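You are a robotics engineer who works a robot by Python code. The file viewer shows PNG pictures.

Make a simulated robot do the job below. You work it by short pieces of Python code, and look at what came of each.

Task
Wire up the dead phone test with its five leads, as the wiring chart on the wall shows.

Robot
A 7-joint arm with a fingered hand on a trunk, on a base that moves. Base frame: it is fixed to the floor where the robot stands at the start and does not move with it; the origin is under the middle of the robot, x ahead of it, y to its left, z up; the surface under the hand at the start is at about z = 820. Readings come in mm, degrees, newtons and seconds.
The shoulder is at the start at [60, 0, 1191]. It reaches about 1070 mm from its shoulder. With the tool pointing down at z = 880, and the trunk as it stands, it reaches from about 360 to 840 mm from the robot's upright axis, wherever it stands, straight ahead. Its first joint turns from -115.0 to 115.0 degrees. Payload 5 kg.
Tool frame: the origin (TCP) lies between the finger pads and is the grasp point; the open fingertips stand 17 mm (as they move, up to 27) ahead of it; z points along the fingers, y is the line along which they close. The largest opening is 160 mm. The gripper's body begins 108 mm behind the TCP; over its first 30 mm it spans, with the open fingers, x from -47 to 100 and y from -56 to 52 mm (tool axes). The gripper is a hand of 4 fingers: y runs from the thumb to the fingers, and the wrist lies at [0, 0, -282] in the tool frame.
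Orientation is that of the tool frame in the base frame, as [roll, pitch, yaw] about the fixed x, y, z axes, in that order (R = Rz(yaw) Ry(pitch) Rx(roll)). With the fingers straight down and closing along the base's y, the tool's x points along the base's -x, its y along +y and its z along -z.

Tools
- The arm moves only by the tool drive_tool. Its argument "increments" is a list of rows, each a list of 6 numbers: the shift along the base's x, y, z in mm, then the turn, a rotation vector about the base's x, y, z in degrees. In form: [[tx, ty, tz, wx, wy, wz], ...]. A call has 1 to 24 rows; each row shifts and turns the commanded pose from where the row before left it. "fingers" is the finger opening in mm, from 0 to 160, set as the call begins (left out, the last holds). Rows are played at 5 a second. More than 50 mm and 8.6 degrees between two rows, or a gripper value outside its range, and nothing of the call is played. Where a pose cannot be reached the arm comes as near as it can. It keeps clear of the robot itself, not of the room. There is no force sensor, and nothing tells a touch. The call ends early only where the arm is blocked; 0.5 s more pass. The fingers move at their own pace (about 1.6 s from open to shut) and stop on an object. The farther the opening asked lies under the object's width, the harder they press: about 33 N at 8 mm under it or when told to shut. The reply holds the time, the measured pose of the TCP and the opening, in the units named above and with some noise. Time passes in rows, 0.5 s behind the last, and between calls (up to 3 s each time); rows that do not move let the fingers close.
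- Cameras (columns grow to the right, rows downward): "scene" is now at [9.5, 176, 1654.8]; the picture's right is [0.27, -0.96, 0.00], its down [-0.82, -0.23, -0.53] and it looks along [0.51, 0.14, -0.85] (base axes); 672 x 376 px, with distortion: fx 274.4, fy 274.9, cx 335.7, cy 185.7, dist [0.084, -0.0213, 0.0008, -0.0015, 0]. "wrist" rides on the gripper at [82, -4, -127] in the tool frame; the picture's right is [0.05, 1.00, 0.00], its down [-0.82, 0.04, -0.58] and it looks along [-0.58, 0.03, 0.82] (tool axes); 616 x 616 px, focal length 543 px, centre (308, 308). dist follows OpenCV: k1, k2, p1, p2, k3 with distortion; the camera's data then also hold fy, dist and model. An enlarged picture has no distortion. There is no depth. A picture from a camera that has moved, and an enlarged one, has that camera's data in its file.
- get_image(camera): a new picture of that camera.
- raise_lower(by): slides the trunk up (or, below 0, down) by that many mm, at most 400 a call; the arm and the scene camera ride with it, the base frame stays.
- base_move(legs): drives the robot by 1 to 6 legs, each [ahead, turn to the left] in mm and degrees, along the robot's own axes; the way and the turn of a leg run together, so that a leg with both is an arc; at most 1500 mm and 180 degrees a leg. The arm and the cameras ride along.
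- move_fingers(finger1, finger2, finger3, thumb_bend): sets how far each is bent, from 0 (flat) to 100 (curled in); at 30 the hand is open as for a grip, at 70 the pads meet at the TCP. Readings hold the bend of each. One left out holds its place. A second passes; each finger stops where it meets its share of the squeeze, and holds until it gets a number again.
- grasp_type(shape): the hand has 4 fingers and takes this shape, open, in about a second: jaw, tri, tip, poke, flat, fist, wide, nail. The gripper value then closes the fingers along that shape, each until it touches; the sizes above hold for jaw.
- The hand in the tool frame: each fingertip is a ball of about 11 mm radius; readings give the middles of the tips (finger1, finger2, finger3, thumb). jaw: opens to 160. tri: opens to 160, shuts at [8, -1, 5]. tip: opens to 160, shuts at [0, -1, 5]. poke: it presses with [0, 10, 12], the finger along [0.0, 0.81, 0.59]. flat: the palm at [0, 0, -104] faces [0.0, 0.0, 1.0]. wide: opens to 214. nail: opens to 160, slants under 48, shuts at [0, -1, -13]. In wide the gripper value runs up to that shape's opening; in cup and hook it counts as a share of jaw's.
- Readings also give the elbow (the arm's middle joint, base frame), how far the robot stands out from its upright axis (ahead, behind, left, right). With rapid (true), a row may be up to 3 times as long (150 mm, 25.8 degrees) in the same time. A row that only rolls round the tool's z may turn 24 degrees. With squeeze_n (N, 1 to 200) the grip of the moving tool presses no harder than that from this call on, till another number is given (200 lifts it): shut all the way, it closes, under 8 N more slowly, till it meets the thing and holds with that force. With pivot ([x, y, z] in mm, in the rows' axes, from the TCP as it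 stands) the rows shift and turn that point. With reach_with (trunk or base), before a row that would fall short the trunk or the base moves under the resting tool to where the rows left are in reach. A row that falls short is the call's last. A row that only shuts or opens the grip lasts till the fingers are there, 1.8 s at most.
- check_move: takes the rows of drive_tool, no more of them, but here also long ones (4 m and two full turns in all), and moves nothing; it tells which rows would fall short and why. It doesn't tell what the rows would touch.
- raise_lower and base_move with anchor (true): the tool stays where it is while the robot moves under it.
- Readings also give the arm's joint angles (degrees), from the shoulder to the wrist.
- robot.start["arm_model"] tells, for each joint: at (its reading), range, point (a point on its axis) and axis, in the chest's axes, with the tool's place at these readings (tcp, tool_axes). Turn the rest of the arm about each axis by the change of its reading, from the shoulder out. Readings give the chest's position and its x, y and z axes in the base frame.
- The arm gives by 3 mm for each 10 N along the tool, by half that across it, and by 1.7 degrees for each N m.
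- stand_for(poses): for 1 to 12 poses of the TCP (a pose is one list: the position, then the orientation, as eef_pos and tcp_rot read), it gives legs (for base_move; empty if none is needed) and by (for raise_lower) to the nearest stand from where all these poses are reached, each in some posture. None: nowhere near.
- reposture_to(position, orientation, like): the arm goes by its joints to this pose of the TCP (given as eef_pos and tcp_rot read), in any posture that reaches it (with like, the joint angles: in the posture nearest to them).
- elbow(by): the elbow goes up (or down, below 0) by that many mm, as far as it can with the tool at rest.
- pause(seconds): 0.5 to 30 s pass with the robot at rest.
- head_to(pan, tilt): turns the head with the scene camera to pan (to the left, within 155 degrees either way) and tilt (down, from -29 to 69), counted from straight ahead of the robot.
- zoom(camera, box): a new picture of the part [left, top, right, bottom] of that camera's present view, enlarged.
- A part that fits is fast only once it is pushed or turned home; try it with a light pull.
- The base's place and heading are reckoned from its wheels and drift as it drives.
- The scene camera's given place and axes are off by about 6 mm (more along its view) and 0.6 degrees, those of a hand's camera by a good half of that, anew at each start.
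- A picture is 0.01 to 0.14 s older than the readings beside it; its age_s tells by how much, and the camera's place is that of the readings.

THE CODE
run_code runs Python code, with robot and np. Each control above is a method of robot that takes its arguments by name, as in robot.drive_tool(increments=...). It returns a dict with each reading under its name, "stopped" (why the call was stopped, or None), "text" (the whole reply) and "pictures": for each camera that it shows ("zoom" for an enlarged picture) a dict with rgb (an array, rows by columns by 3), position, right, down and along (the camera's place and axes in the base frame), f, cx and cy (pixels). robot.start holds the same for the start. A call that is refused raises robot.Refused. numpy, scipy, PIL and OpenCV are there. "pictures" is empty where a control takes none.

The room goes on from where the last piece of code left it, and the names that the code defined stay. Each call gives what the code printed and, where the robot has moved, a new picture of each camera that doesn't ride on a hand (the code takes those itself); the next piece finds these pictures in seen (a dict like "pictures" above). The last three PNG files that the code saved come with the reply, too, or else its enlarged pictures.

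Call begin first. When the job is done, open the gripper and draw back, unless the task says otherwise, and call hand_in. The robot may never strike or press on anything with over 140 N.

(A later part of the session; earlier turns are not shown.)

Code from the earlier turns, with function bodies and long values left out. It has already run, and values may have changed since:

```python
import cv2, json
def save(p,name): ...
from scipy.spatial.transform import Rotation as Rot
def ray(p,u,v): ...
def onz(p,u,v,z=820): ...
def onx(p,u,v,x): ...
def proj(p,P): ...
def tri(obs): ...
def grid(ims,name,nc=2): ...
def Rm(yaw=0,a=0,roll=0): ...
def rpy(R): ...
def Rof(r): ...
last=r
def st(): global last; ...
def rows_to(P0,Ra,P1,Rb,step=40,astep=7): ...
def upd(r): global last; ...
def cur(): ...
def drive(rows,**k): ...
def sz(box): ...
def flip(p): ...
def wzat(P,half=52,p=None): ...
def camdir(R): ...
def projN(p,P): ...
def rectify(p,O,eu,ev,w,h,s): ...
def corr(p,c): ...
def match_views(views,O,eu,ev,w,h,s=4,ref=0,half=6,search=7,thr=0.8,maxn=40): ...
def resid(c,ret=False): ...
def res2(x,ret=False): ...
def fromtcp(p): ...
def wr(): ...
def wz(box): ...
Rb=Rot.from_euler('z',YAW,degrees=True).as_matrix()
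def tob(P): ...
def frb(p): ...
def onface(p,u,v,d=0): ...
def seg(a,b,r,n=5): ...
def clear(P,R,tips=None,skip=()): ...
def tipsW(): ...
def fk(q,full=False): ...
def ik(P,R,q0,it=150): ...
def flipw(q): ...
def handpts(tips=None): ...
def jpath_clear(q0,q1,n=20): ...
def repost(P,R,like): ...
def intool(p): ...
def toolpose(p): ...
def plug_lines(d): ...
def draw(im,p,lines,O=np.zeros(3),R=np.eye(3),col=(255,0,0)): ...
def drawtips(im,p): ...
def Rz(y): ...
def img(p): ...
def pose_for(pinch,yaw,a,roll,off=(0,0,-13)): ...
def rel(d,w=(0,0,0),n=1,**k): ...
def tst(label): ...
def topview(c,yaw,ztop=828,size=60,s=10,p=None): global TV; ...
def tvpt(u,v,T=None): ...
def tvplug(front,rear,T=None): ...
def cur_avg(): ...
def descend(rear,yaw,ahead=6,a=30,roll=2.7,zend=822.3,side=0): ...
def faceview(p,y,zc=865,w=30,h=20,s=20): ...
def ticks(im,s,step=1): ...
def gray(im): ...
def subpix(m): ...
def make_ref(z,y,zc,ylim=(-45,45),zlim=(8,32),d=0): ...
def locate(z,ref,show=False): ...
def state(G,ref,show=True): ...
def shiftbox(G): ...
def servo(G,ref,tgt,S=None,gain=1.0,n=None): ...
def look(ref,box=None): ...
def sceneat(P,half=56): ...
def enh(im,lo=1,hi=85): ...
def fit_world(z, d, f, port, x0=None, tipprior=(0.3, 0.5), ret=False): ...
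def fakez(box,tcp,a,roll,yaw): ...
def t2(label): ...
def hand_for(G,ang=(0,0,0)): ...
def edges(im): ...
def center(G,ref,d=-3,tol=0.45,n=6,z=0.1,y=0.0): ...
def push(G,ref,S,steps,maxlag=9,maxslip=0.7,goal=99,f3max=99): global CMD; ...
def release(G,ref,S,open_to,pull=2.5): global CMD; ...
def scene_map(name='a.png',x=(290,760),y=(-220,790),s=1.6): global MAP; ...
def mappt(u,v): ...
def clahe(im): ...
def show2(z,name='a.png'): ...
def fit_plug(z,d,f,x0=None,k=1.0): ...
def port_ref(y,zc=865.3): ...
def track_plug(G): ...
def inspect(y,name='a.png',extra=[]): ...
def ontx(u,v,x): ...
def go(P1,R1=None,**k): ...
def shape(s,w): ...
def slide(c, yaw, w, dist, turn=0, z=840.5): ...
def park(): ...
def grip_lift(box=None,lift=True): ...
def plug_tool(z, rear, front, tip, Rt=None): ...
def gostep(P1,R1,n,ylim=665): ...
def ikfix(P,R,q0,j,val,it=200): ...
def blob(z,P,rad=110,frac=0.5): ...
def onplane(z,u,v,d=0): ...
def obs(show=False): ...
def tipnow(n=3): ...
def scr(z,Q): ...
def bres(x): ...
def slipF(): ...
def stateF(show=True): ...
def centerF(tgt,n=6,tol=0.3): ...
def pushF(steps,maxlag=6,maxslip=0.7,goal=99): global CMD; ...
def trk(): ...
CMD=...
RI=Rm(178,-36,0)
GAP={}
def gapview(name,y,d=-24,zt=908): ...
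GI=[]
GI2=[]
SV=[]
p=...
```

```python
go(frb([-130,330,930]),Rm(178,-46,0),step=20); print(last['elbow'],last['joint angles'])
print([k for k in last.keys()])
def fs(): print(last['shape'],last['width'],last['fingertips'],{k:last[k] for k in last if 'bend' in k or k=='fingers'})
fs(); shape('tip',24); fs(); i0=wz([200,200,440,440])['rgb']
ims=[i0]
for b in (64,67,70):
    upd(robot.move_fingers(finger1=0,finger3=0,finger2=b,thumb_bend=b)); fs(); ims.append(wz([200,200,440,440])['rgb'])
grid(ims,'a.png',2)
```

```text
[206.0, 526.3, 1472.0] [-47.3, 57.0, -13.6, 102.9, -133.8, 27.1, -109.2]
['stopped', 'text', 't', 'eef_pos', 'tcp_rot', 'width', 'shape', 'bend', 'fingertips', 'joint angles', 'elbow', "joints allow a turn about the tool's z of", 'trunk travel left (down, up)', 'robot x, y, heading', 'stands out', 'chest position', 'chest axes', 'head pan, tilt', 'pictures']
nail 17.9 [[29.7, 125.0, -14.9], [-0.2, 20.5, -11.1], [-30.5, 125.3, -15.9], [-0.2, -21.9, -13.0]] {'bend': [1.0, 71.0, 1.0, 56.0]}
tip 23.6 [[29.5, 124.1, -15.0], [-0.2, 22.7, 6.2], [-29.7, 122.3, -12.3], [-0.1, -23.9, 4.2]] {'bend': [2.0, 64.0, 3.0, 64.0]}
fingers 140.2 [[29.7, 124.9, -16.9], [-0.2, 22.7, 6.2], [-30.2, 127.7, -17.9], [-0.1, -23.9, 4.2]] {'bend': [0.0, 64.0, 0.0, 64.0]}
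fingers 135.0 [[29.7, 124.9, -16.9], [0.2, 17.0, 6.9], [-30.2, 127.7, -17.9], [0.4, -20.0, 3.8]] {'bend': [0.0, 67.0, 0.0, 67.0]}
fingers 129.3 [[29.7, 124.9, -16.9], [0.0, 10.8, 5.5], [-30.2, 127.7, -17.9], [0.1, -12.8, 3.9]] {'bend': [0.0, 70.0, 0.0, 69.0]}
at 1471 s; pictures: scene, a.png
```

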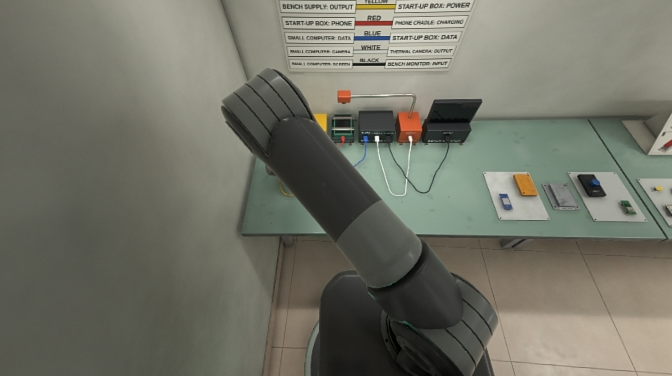

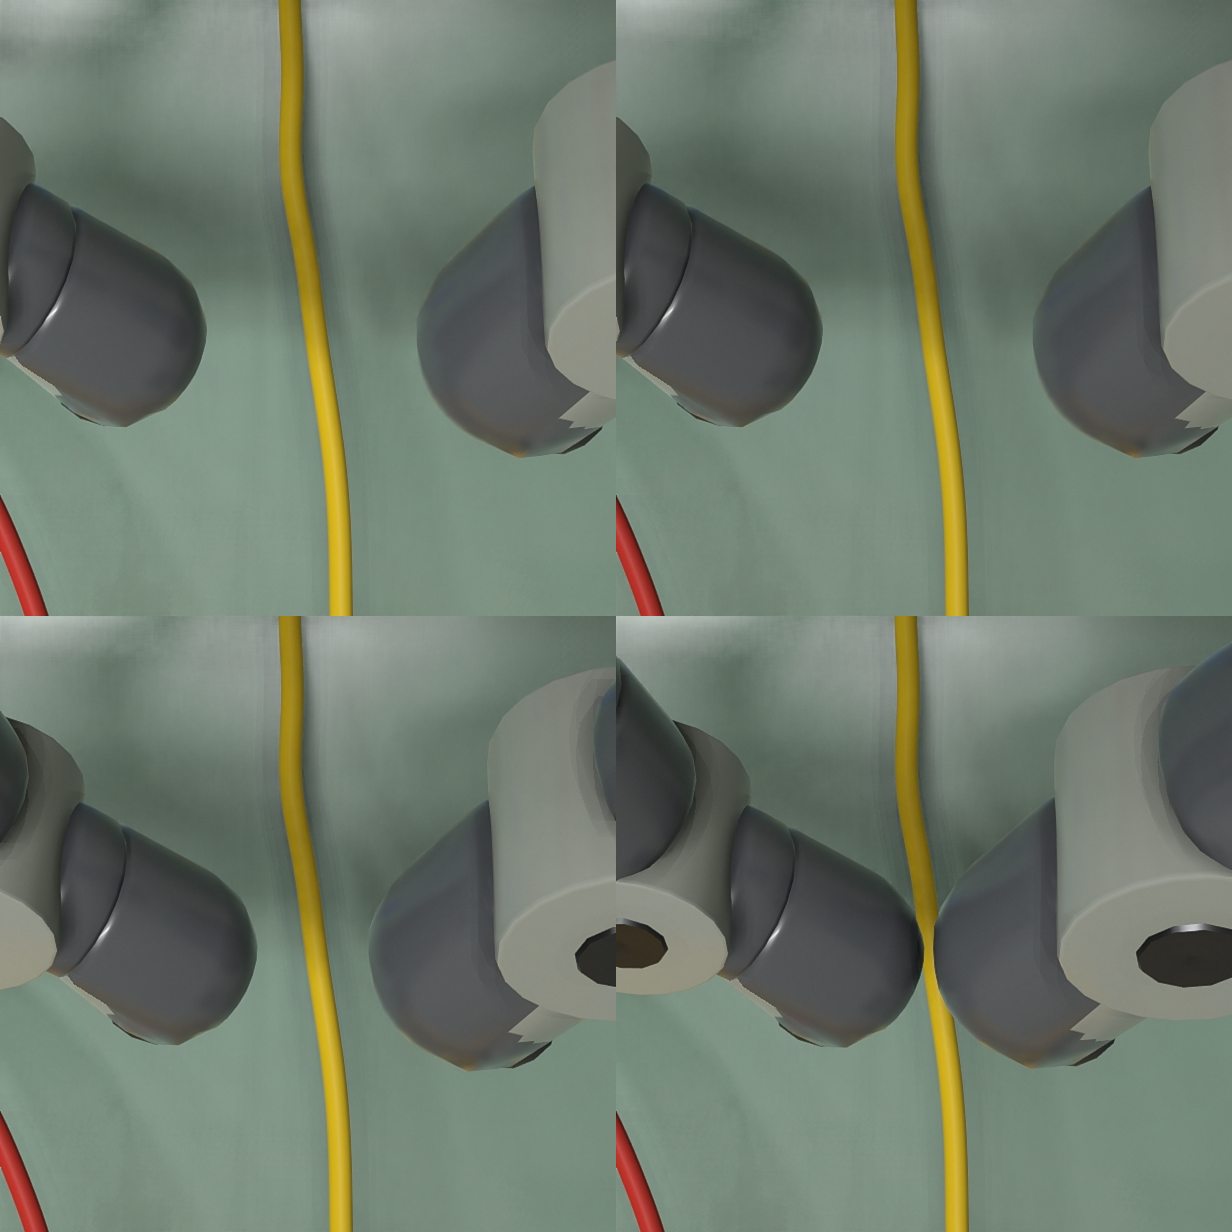

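```python
upd(robot.move_fingers(finger1=0,finger3=0,finger2=64,thumb_bend=64)); fs()
RP=Rm(178,-46,-0.5); PIN=np.array([0,-0.8,5.2])
def pinpose(d,y,z): return frb([d,y,z])-RP@PIN
ok=gostep(pinpose(-40,400,925),RP,2,ylim=660) and gostep(pinpose(-24,435.8,900),RP,2,ylim=660)
if ok:
    go(pinpose(-22,435.8,880),RP,step=10,margin=2); print(clear(*cur()),tob(tipsW()))
p=wr(); grid([p['rgb'],wz([200,230,440,470])['rgb']],'a.png')
```

```text
fingers 140.3 [[29.7, 124.9, -16.9], [0.1, 22.4, 6.0], [-30.2, 127.7, -17.9], [0.5, -25.2, 3.2]] {'bend': [0.0, 64.0, 0.0, 64.0]}
[637.1 610.7 929.6] [-50.7, 62.5, -19.6, 91.1, -115.7, 18.1, -119.5] [205.5, 549.3, 1440.7]
[682.5 642.3 927.6] [-48.5, 67.5, -18.8, 78.0, -86.5, 16.8, -149.1] [222.9, 548.2, 1407.3]
[689.3 661.2 915.2] [-46.5, 70.2, -15.2, 72.5, -82.5, 20.2, -156.9] [233.9, 541.8, 1390.6]
[700.6 678.8 903.6] [-44.4, 73.4, -11.6, 66.1, -79.2, 23.7, -164.5] [246.7, 541.4, 1365.4]
(np.float64(11.4), 'supply', [0.0, 22.0, 6.0]) [[-18.19 308.85 916.76]
 [-21.88 411.79 880.77]
 [-60.22 306.62 874.04]
 [-23.57 459.36 883.56]]
at 1477 s; pictures: scene, a.png
```

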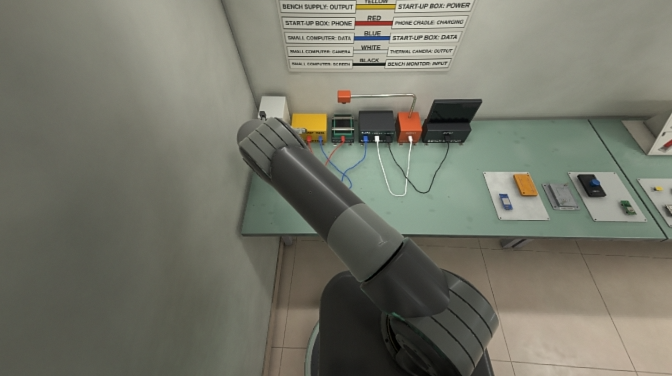

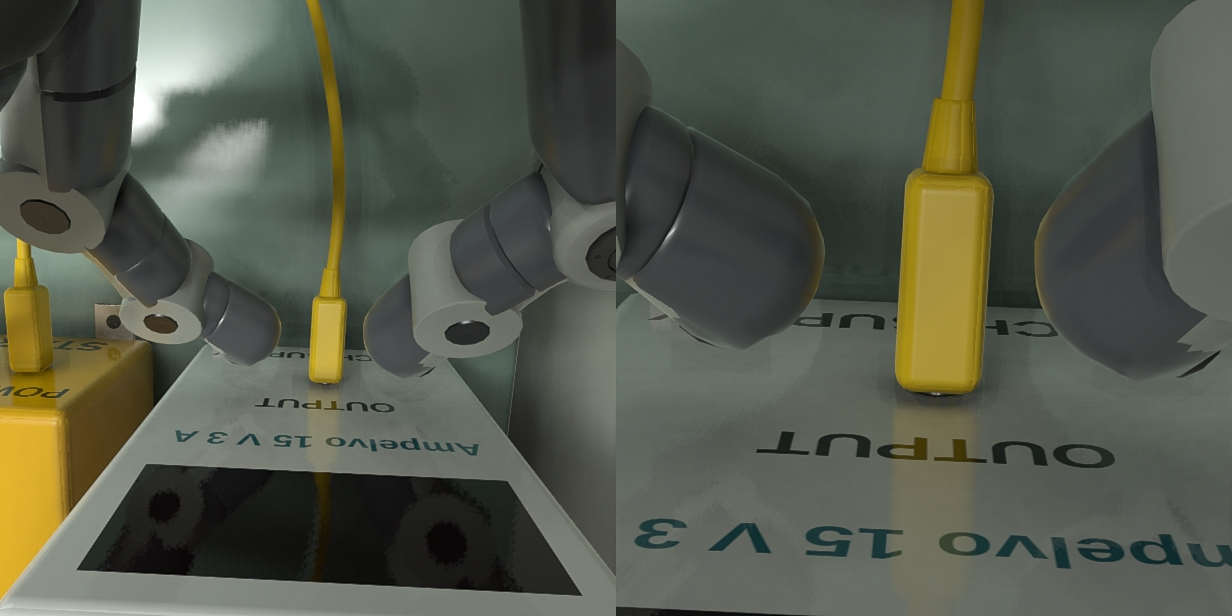

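```python
print(robot.check_move(increments=[[0,1.8,-8,0,0,0],[0,0,-8,0,0,0],[8,0,0,0,0,0]])['text'][:300])
rel(Rb@[0.5,1.8,-16],n=4); print(tob(tipsW()),last['joint angles'])
def pin_now():
    T=[]
    for i in range(3):
        P,R=toolpose(wr()); T.append(tob(P+R@PIN))
    return np.mean(T,0)
print(pin_now())
z=wz([240,260,410,430]); grid([z['rgb'],wr()['rgb']],'a.png')
```

```text
every row is in reach
fingertips at the last pose, as now bent (base frame): [[713.0, 553.0, 900.0], [713.0, 658.0, 864.0], [672.0, 554.0, 857.0], [713.0, 705.0, 866.0]]
[[-16.17 310.83 900.74]
 [-20.28 413.76 864.76]
 [-58.27 308.45 858.09]
 [-22.13 461.33 867.55]] [-45.3, 78.3, -13.5, 62.7, -80.8, 22.3, -159.3]
[-22.39 435.65 865.51]
at 1478 s; pictures: scene, a.png
```

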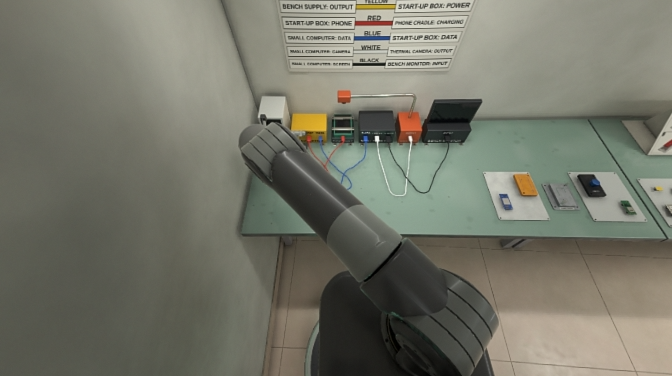

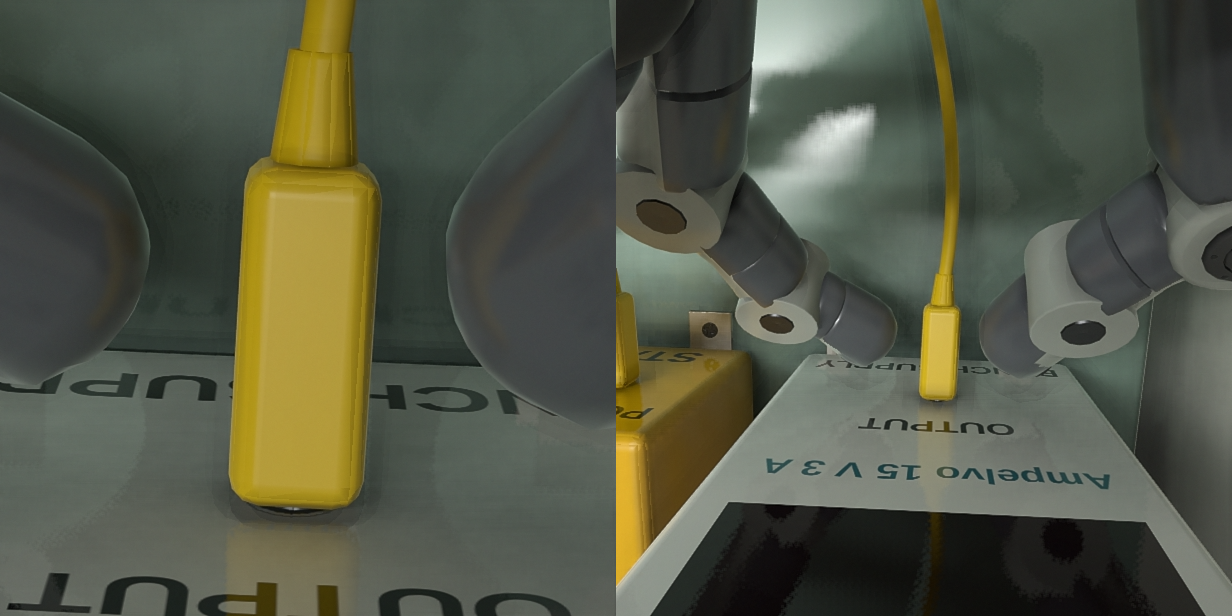

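```python
P,R=cur(); RP2=Rm(178,-46,1.2); w=Rot.from_matrix(RP2@RP.T).as_rotvec(degrees=True)
rel(Rb@[0,1.0,-1.8],w,n=2); print(pin_now()); BH=[268,338,372,442]
z0=wz(BH); i0=wz([240,260,410,430])['rgb']
upd(robot.move_fingers(finger2=66,thumb_bend=66)); fs(); i1=wz([240,260,410,430])['rgb']
grid([i0,i1],'a.png')
```

```text
[-21.76 435.03 862.55]
fingers 136.4 [[29.7, 124.9, -16.9], [-0.4, 17.8, 5.6], [-30.2, 127.7, -17.9], [1.3, -21.0, 4.1]] {'bend': [0.0, 66.0, 0.0, 66.0]}
at 1480 s; pictures: scene, a.png
```

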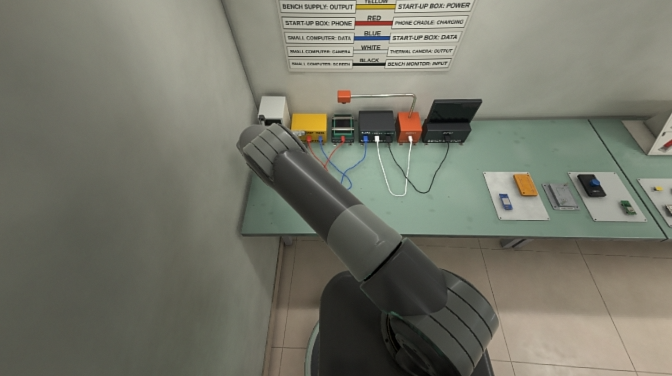

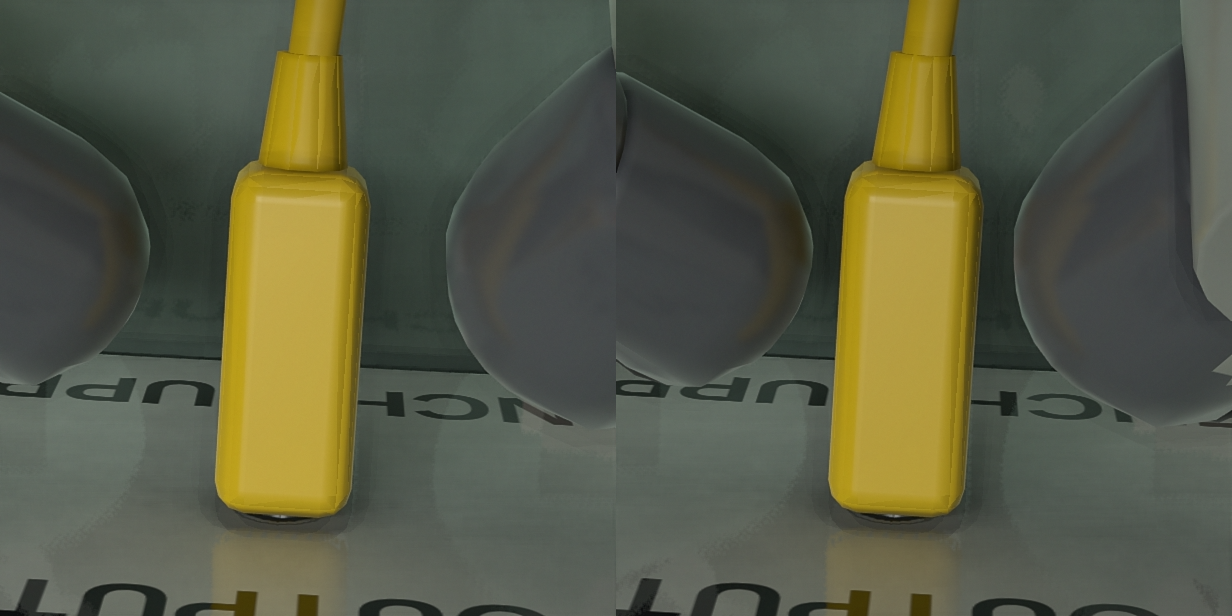

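```python
BH=[268,350,372,454]
zA=wz(BH); TA_=edges(zA['rgb'])
def trk2():
    z=wz(BH); g=edges(z['rgb']); out=[]
    for (x0,x1,y0,y1,k) in ((20,200,390,500,22),(190,440,235,300,20.6)):
        sp=50; gp=cv2.copyMakeBorder(g,60,60,60,60,cv2.BORDER_REPLICATE)
        mx,x,y=subpix(cv2.matchTemplate(gp[y0+60-sp:y1+60+sp,x0+60-sp:x1+60+sp],TA_[y0:y1,x0:x1],cv2.TM_CCOEFF_NORMED)); out+=[(x-sp)/k,(y-sp)/k,mx]
    o=np.array(out); r=dict(y=-o[0],d=-o[1],gap=o[1]-o[4],o=o,im=img(z)); print('hand y',round(r['y'],2),'d',round(r['d'],2),'gap change',round(r['gap'],2),'raw',o,'lag',round(CMD-r['d'],1)); return r
CMD=0
upd(robot.move_fingers(finger2=72,thumb_bend=72)); upd(robot.pause(seconds=0.8)); fs(); r=trk2()
grid([img(zA),r['im'],wz([240,260,410,430])['rgb']],'a.png',3)
```

```text
fingers 123.3 [[29.7, 124.9, -16.9], [-0.6, 20.8, 8.2], [-30.2, 127.7, -17.9], [0.2, -6.9, 3.8]] {'bend': [0.0, 65.0, 0.0, 70.0]}
hand y 2.27 d 0.05 gap change -0.43 raw [-2.27 -0.05  0.   -2.43  0.39  0.  ] lag -0.0
at 1482 s; pictures: scene, a.png
```

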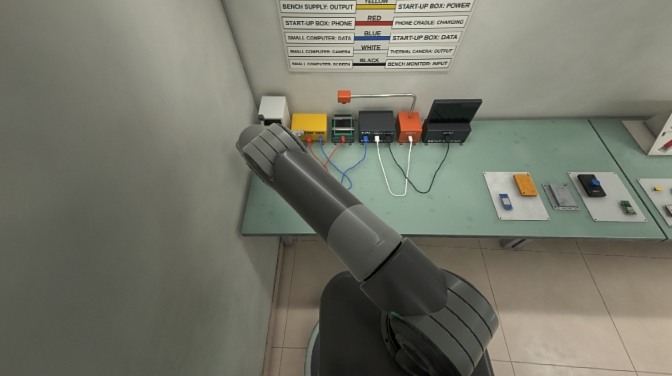

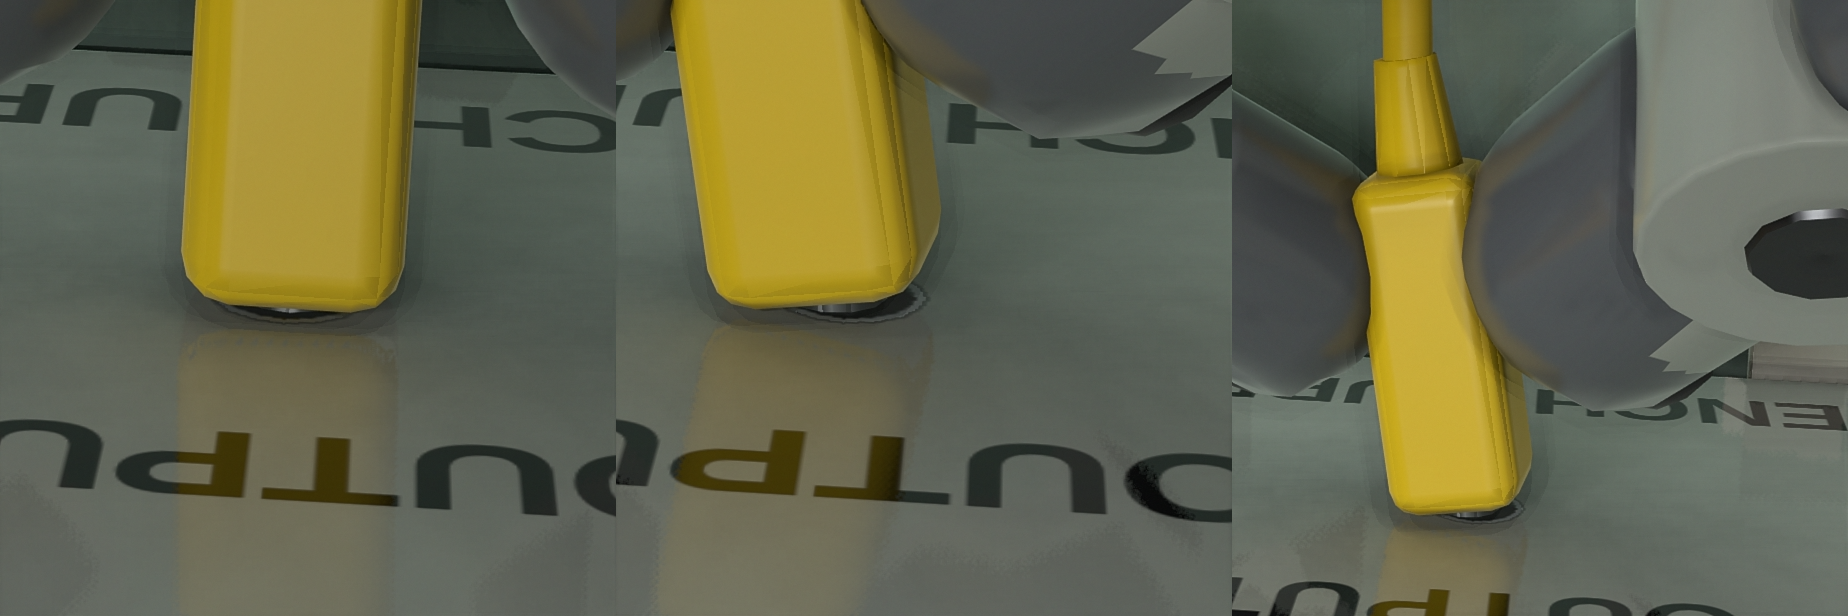

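```python
upd(robot.move_fingers(finger2=63,thumb_bend=64)); fs(); r=trk2()
grid([img(zA),r['im'],wz([240,260,410,430])['rgb']],'a.png',3)
```

```text
fingers 140.2 [[29.7, 124.9, -16.9], [-0.2, 23.4, 6.5], [-30.2, 127.7, -17.9], [0.1, -24.7, 4.1]] {'bend': [0.0, 63.0, 0.0, 64.0]}
hand y -0.06 d -0.02 gap change 0.17 raw [ 0.06  0.02  0.98 -1.1  -0.15  0.78] lag 0.0
at 1483 s; pictures: scene, a.png
```

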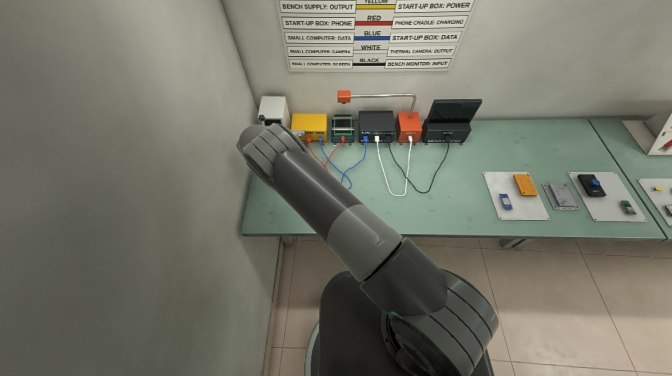

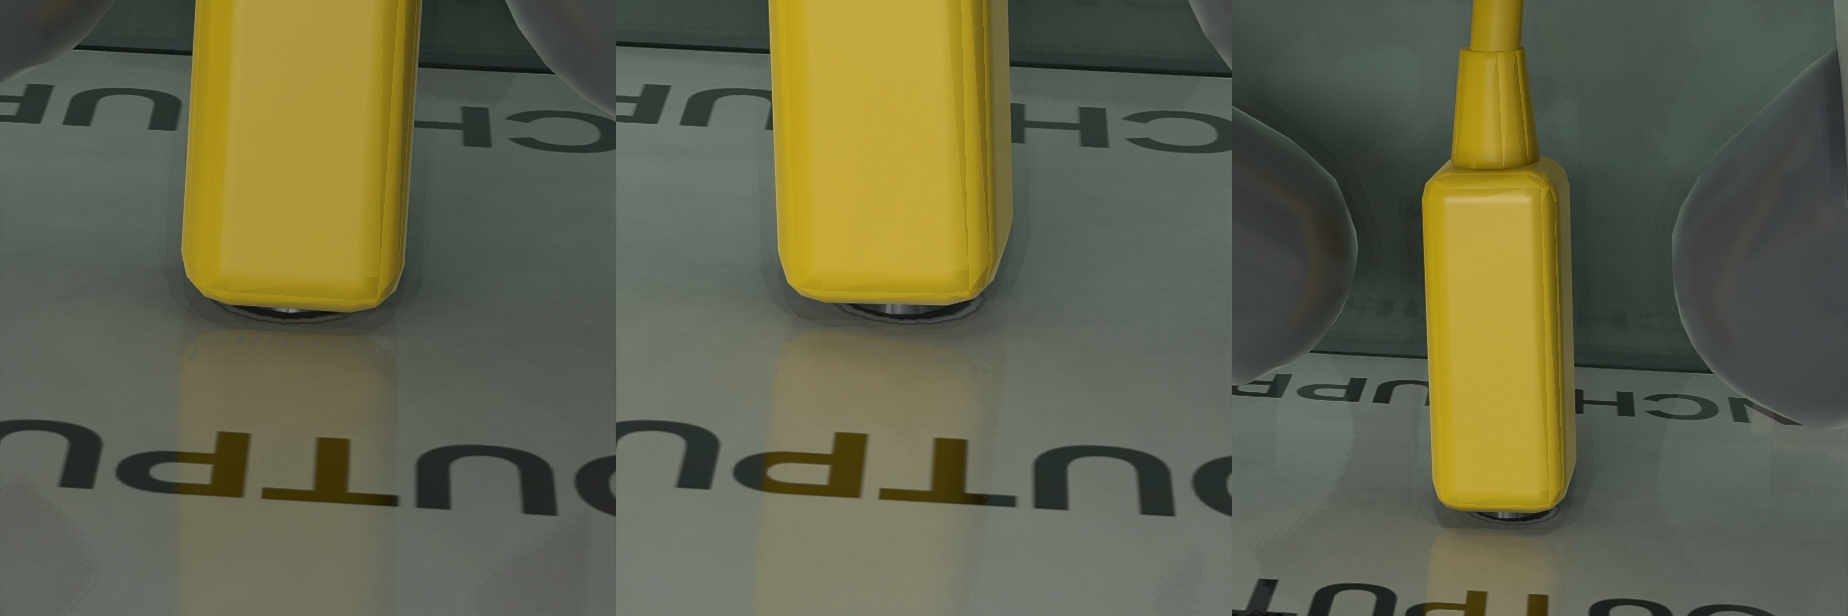

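```python
BM=[240,260,410,430]; ims=[]
for b in (67,68,69):
    upd(robot.move_fingers(finger2=b,thumb_bend=65.5)); fs(); r=trk2(); ims.append(wz(BM)['rgb'])
    if r['y']<-0.8: break
grid(ims,'a.png',3)
```

```text
fingers 138.5 [[29.7, 124.9, -16.9], [0.2, 17.1, 5.0], [-30.2, 127.7, -17.9], [-0.3, -23.5, 3.9]] {'bend': [0.0, 67.0, 0.0, 65.0]}
hand y -0.12 d -0.02 gap change 0.18 raw [ 0.12  0.02  0.98 -0.68 -0.16  0.84] lag 0.0
fingers 138.5 [[29.7, 124.9, -16.9], [0.1, 18.1, 5.0], [-30.2, 127.7, -17.9], [-0.3, -23.5, 3.9]] {'bend': [0.0, 67.0, 0.0, 65.0]}
hand y 0.37 d -0.04 gap change 0.29 raw [-0.37  0.04  0.99 -0.16 -0.25  0.86] lag 0.0
fingers 138.5 [[29.7, 124.9, -16.9], [-0.1, 13.3, 4.9], [-30.2, 127.7, -17.9], [-0.3, -23.5, 3.9]] {'bend': [0.0, 70.0, 0.0, 65.0]}
hand y -0.94 d 0.23 gap change 0.27 raw [ 0.94 -0.23  0.98  1.42 -0.5   0.88] lag -0.2
at 1487 s; pictures: scene, a.png
```

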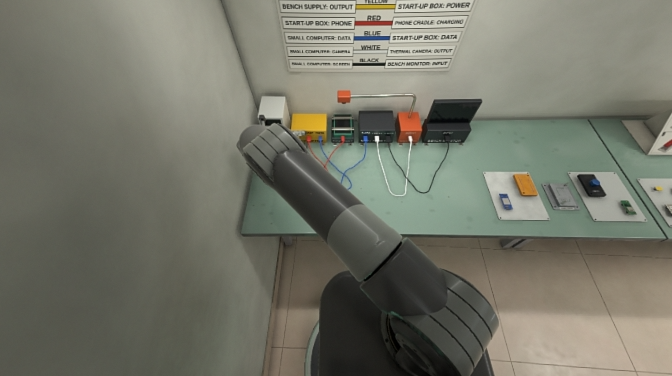

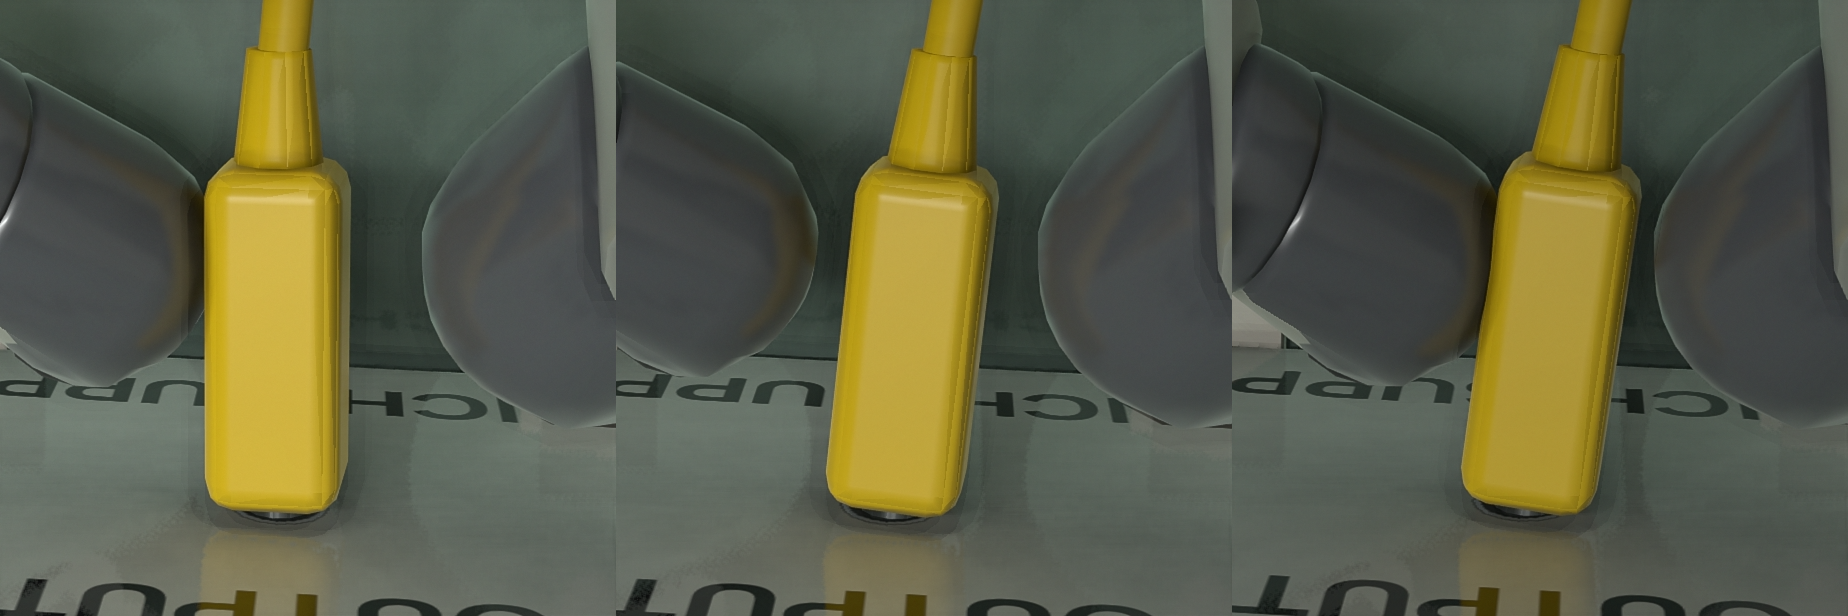

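```python
drive([[0]*6]*3,fingers=22,squeeze_n=8); fs(); r=trk2(); ims=[wz(BM)['rgb']]
drive([[0]*6]*4,fingers=7,squeeze_n=8); fs(); r=trk2(); ims.append(wz(BM)['rgb'])
grid(ims+[r['im']],'a.png',3)
```

```text
tip 21.2 [[30.4, 124.0, -15.4], [0.2, 21.4, 6.3], [-30.3, 124.7, -15.2], [-0.2, -25.2, 4.1]] {'bend': [2.0, 64.0, 1.0, 65.0]}
hand y 0.22 d -0.06 gap change 0.24 raw [-0.22  0.06  0.99  0.02 -0.17  0.88] lag 0.1
tip 10.1 [[29.8, 110.6, -4.0], [0.1, 13.2, 4.5], [-30.1, 104.2, 1.0], [0.2, -16.7, 2.5]] {'bend': [14.0, 69.0, 17.0, 67.0]}
hand y -1.81 d -0.23 gap change 0.14 raw [1.81 0.23 0.98 1.18 0.09 0.92] lag 0.2
at 1490 s; pictures: scene, a.png
```

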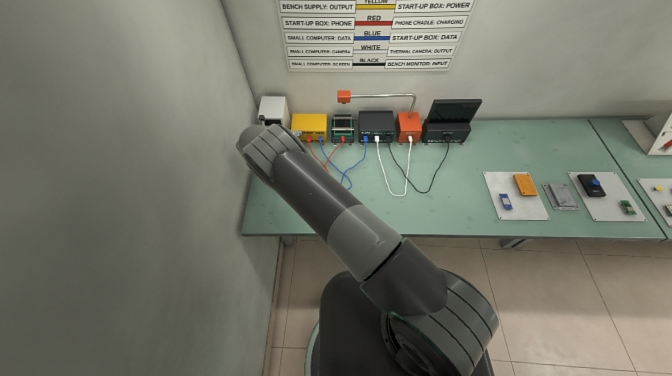

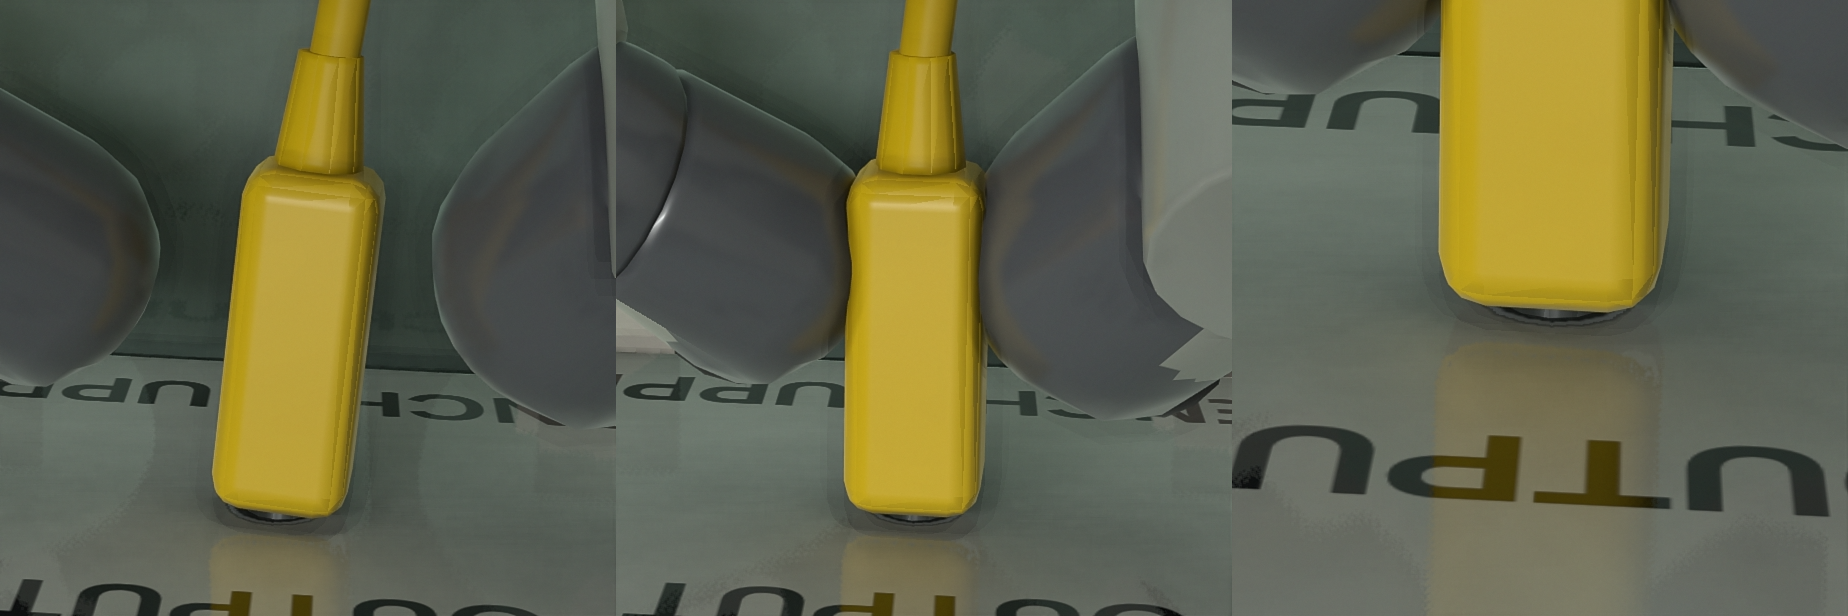

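```python
upd(robot.move_fingers(finger1=0,finger3=0)); upd(robot.pause(seconds=0.6)); fs(); r=trk2(); p=wr()
grid([wz(BM)['rgb'],r['im'],p['rgb']],'a.png',3)
```

```text
fingers 129.2 [[29.7, 123.6, -14.2], [0.1, 13.2, 4.5], [-30.0, 109.8, -1.7], [-1.2, -15.8, 2.8]] {'bend': [2.0, 69.0, 14.0, 67.0]}
hand y -0.34 d -0.1 gap change 0.23 raw [ 0.34  0.1   0.99  0.19 -0.13  0.91] lag 0.1
at 1491 s; pictures: scene, a.png
```

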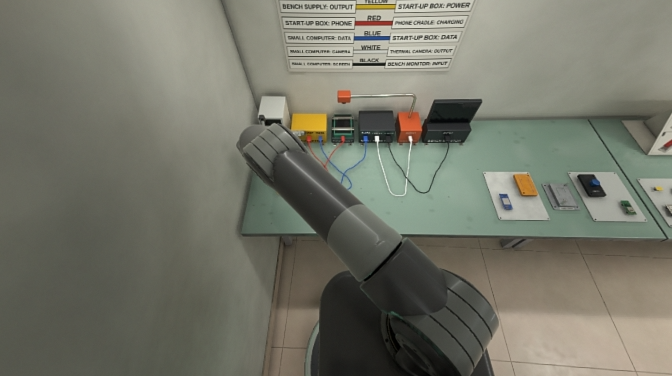

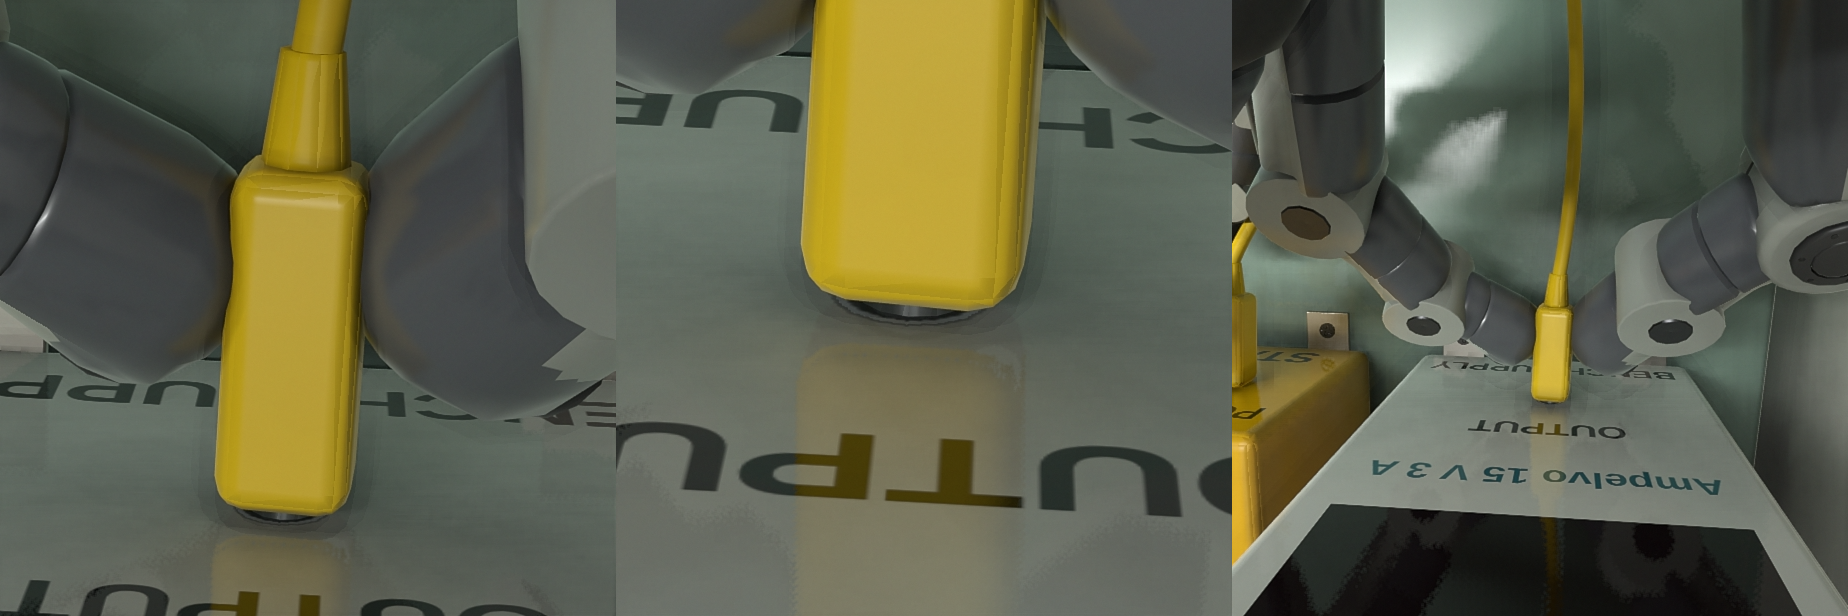

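```python
upd(robot.move_fingers(finger1=0,finger3=0)); upd(robot.pause(seconds=0.5)); fs(); r=trk2(); p=wr(); print(tob(tipsW()))
grid([wz(BM)['rgb'],wz([0,200,200,400])['rgb'],p['rgb']],'a.png',3)
```

```text
fingers 133.5 [[29.3, 127.4, -17.8], [0.1, 13.2, 4.5], [-30.3, 113.8, -4.8], [-1.2, -15.8, 2.8]] {'bend': [0.0, 69.0, 11.0, 67.0]}
hand y -0.3 d 0.0 gap change 0.22 raw [ 0.3  -0.    0.99  0.17 -0.22  0.9 ] lag -0.0
[[-18.72 309.96 902.52]
 [-22.83 423.61 864.35]
 [-50.5  322.78 850.26]
 [-24.98 452.61 864.17]]
at 1493 s; pictures: scene, a.png
```

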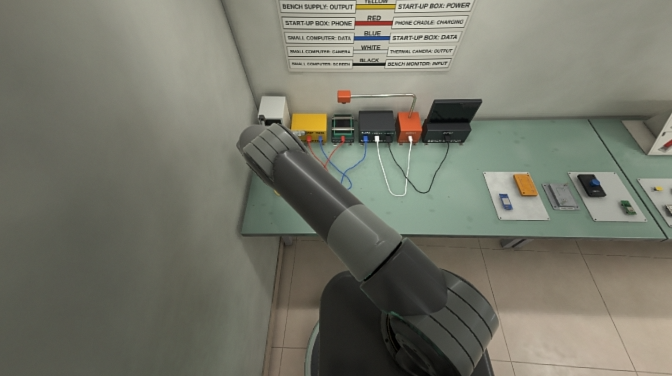

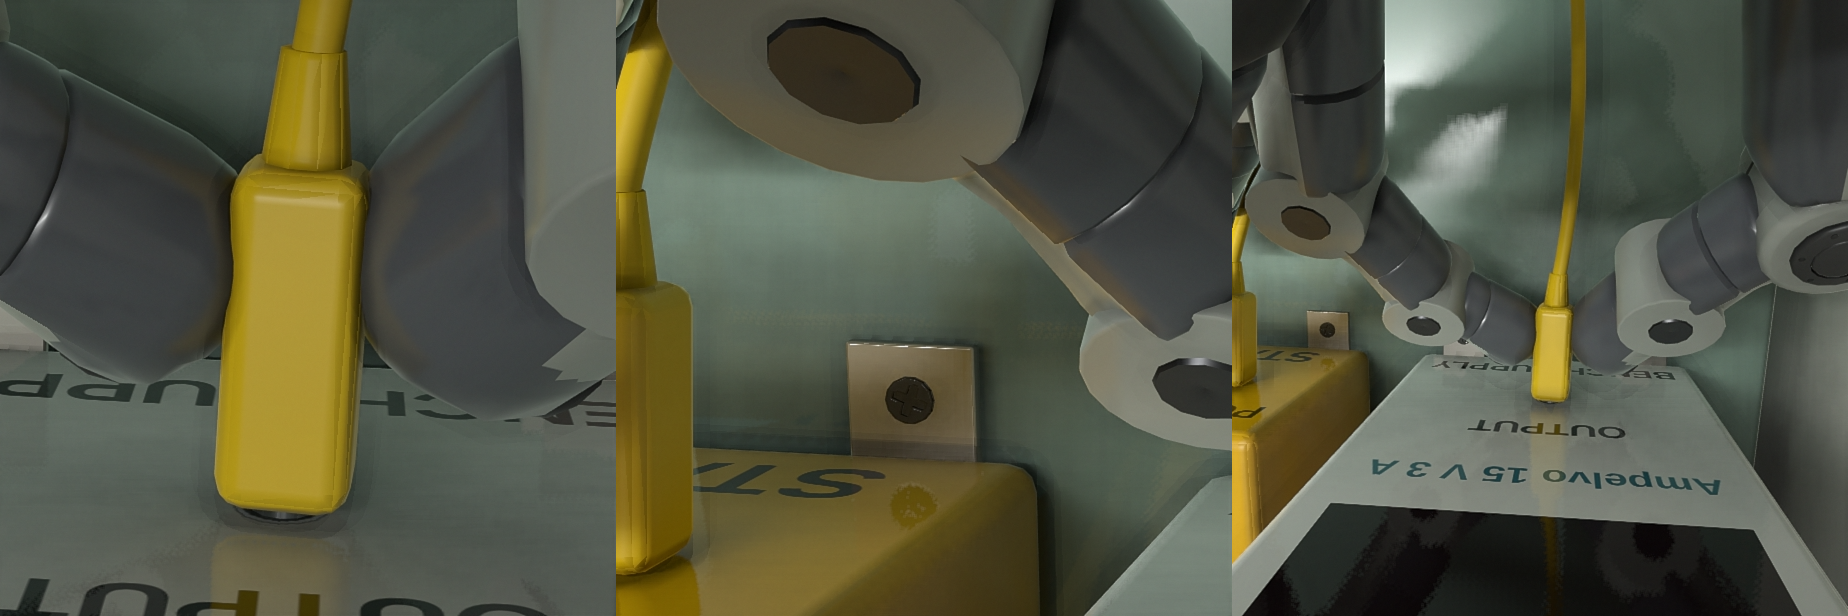

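```python
for i in range(6):
    upd(robot.move_fingers(finger3=0)); print(last['bend'])
    if last['bend'][2]<=1: break
fs(); r=trk2(); ims=[r['im']]
if last['bend'][2]<=2:
    CMD=r['d']; 
    for s in (1.5,1.5,1.2,1.2):
        dy=-np.clip((r['y']+0.2)*0.8,-0.6,0.6)
        rel(Rb@[s,dy,0]); CMD+=s; r=trk2(); ims.append(r['im'])
        if abs(r['o'][4])>1.8 or abs(r['y'])>1.5: break
grid(ims[-3:]+[wz(BM)['rgb']],'a.png',2); print(tob(tipsW()))
```

```text
[0.0, 69.0, 5.0, 67.0]
[0.0, 69.0, 1.0, 67.0]
fingers 135.6 [[30.0, 128.8, -18.9], [0.1, 13.2, 4.5], [-30.3, 127.0, -15.9], [-1.2, -15.8, 2.8]] {'bend': [0.0, 69.0, 1.0, 67.0]}
hand y -0.28 d 0.02 gap change 0.22 raw [ 0.28 -0.02  0.98  0.14 -0.25  0.91] lag -0.0
hand y -0.15 d 0.19 gap change 0.27 raw [ 0.15 -0.19  0.99  0.08 -0.46  0.9 ] lag 1.3
hand y 0.27 d 0.57 gap change 0.26 raw [-0.27 -0.57  0.98 -0.14 -0.83  0.9 ] lag 2.4
hand y 0.04 d 0.81 gap change 0.23 raw [-0.04 -0.81  0.98  0.04 -1.04  0.9 ] lag 3.4
hand y 0.02 d 1.18 gap change 0.19 raw [-0.02 -1.18  0.97  0.05 -1.37  0.91] lag 4.2
[[-16.54 309.22 903.73]
 [-20.82 424.3  864.43]
 [-56.19 310.27 858.18]
 [-23.06 453.29 864.28]]
at 1496 s; pictures: scene, a.png
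```

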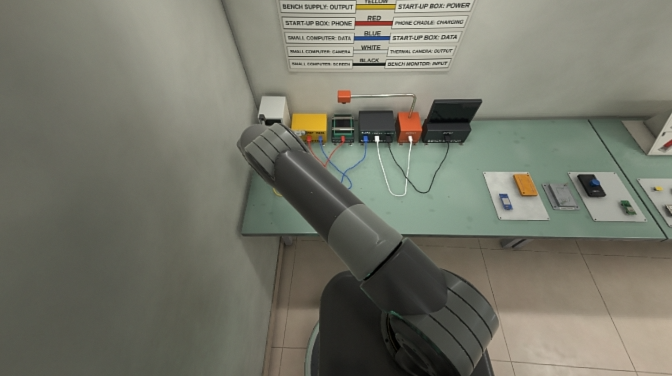

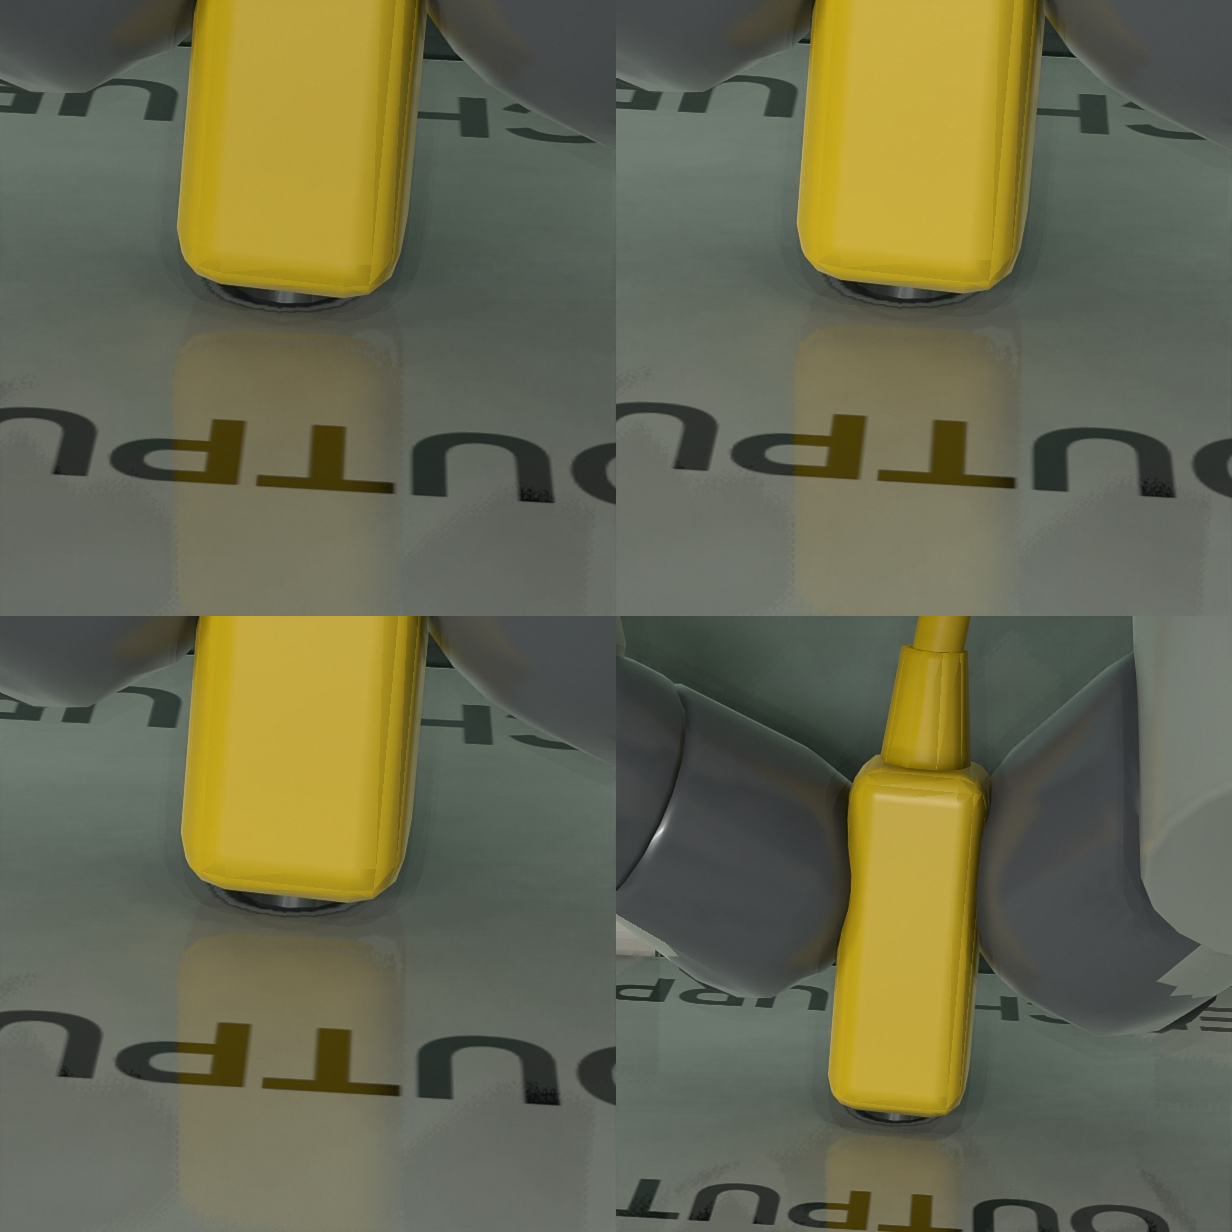

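```python
def trk2(sp=75):
    z=wz(BH); g=edges(z['rgb']); out=[]
    for (x0,x1,y0,y1,k) in ((20,200,390,500,22),(190,440,235,300,20.6)):
        gp=cv2.copyMakeBorder(g,100,100,100,100,cv2.BORDER_REPLICATE)
        mx,x,y=subpix(cv2.matchTemplate(gp[y0+100-sp:y1+100+sp,x0+100-sp:x1+100+sp],TA_[y0:y1,x0:x1],cv2.TM_CCOEFF_NORMED)); out+=[(x-sp)/k,(y-sp)/k,mx]
    o=np.array(out); r=dict(y=-o[0],d=-o[1],gap=o[1]-o[4],o=o,im=img(z)); print('hand y',round(r['y'],2),'d',round(r['d'],2),'gap change',round(r['gap'],2),'raw',o,'lag',round(CMD-r['d'],1)); return r
ims=[]
for s in (1.2,1.2,1.2,1.2):
    dy=-np.clip((r['y']+0.2)*0.8,-0.6,0.6)
    rel(Rb@[s,dy,0]); CMD+=s; r=trk2(); ims.append(r['im'])
    if abs(r['o'][4])>3.0 or abs(r['y'])>1.5 or CMD-r['d']>8: break
grid(ims[-3:]+[wz(BM)['rgb']],'a.png',2); print(tob(tipsW())); fs()
```

```text
hand y 3.41 d -2.95 gap change 6.54 raw [-3.41  2.95  0.    0.43 -3.59  0.45] lag 9.6
[[-12.77 309.45 903.73]
 [-17.86 426.83 864.8 ]
 [-52.42 310.57 858.18]
 [-17.71 452.04 865.53]]
fingers 134.4 [[30.0, 128.8, -18.9], [-0.3, 10.9, 3.5], [-30.3, 127.0, -15.9], [0.6, -14.3, 2.9]] {'bend': [0.0, 70.0, 1.0, 68.0]}
at 1497 s; pictures: scene, a.png
```

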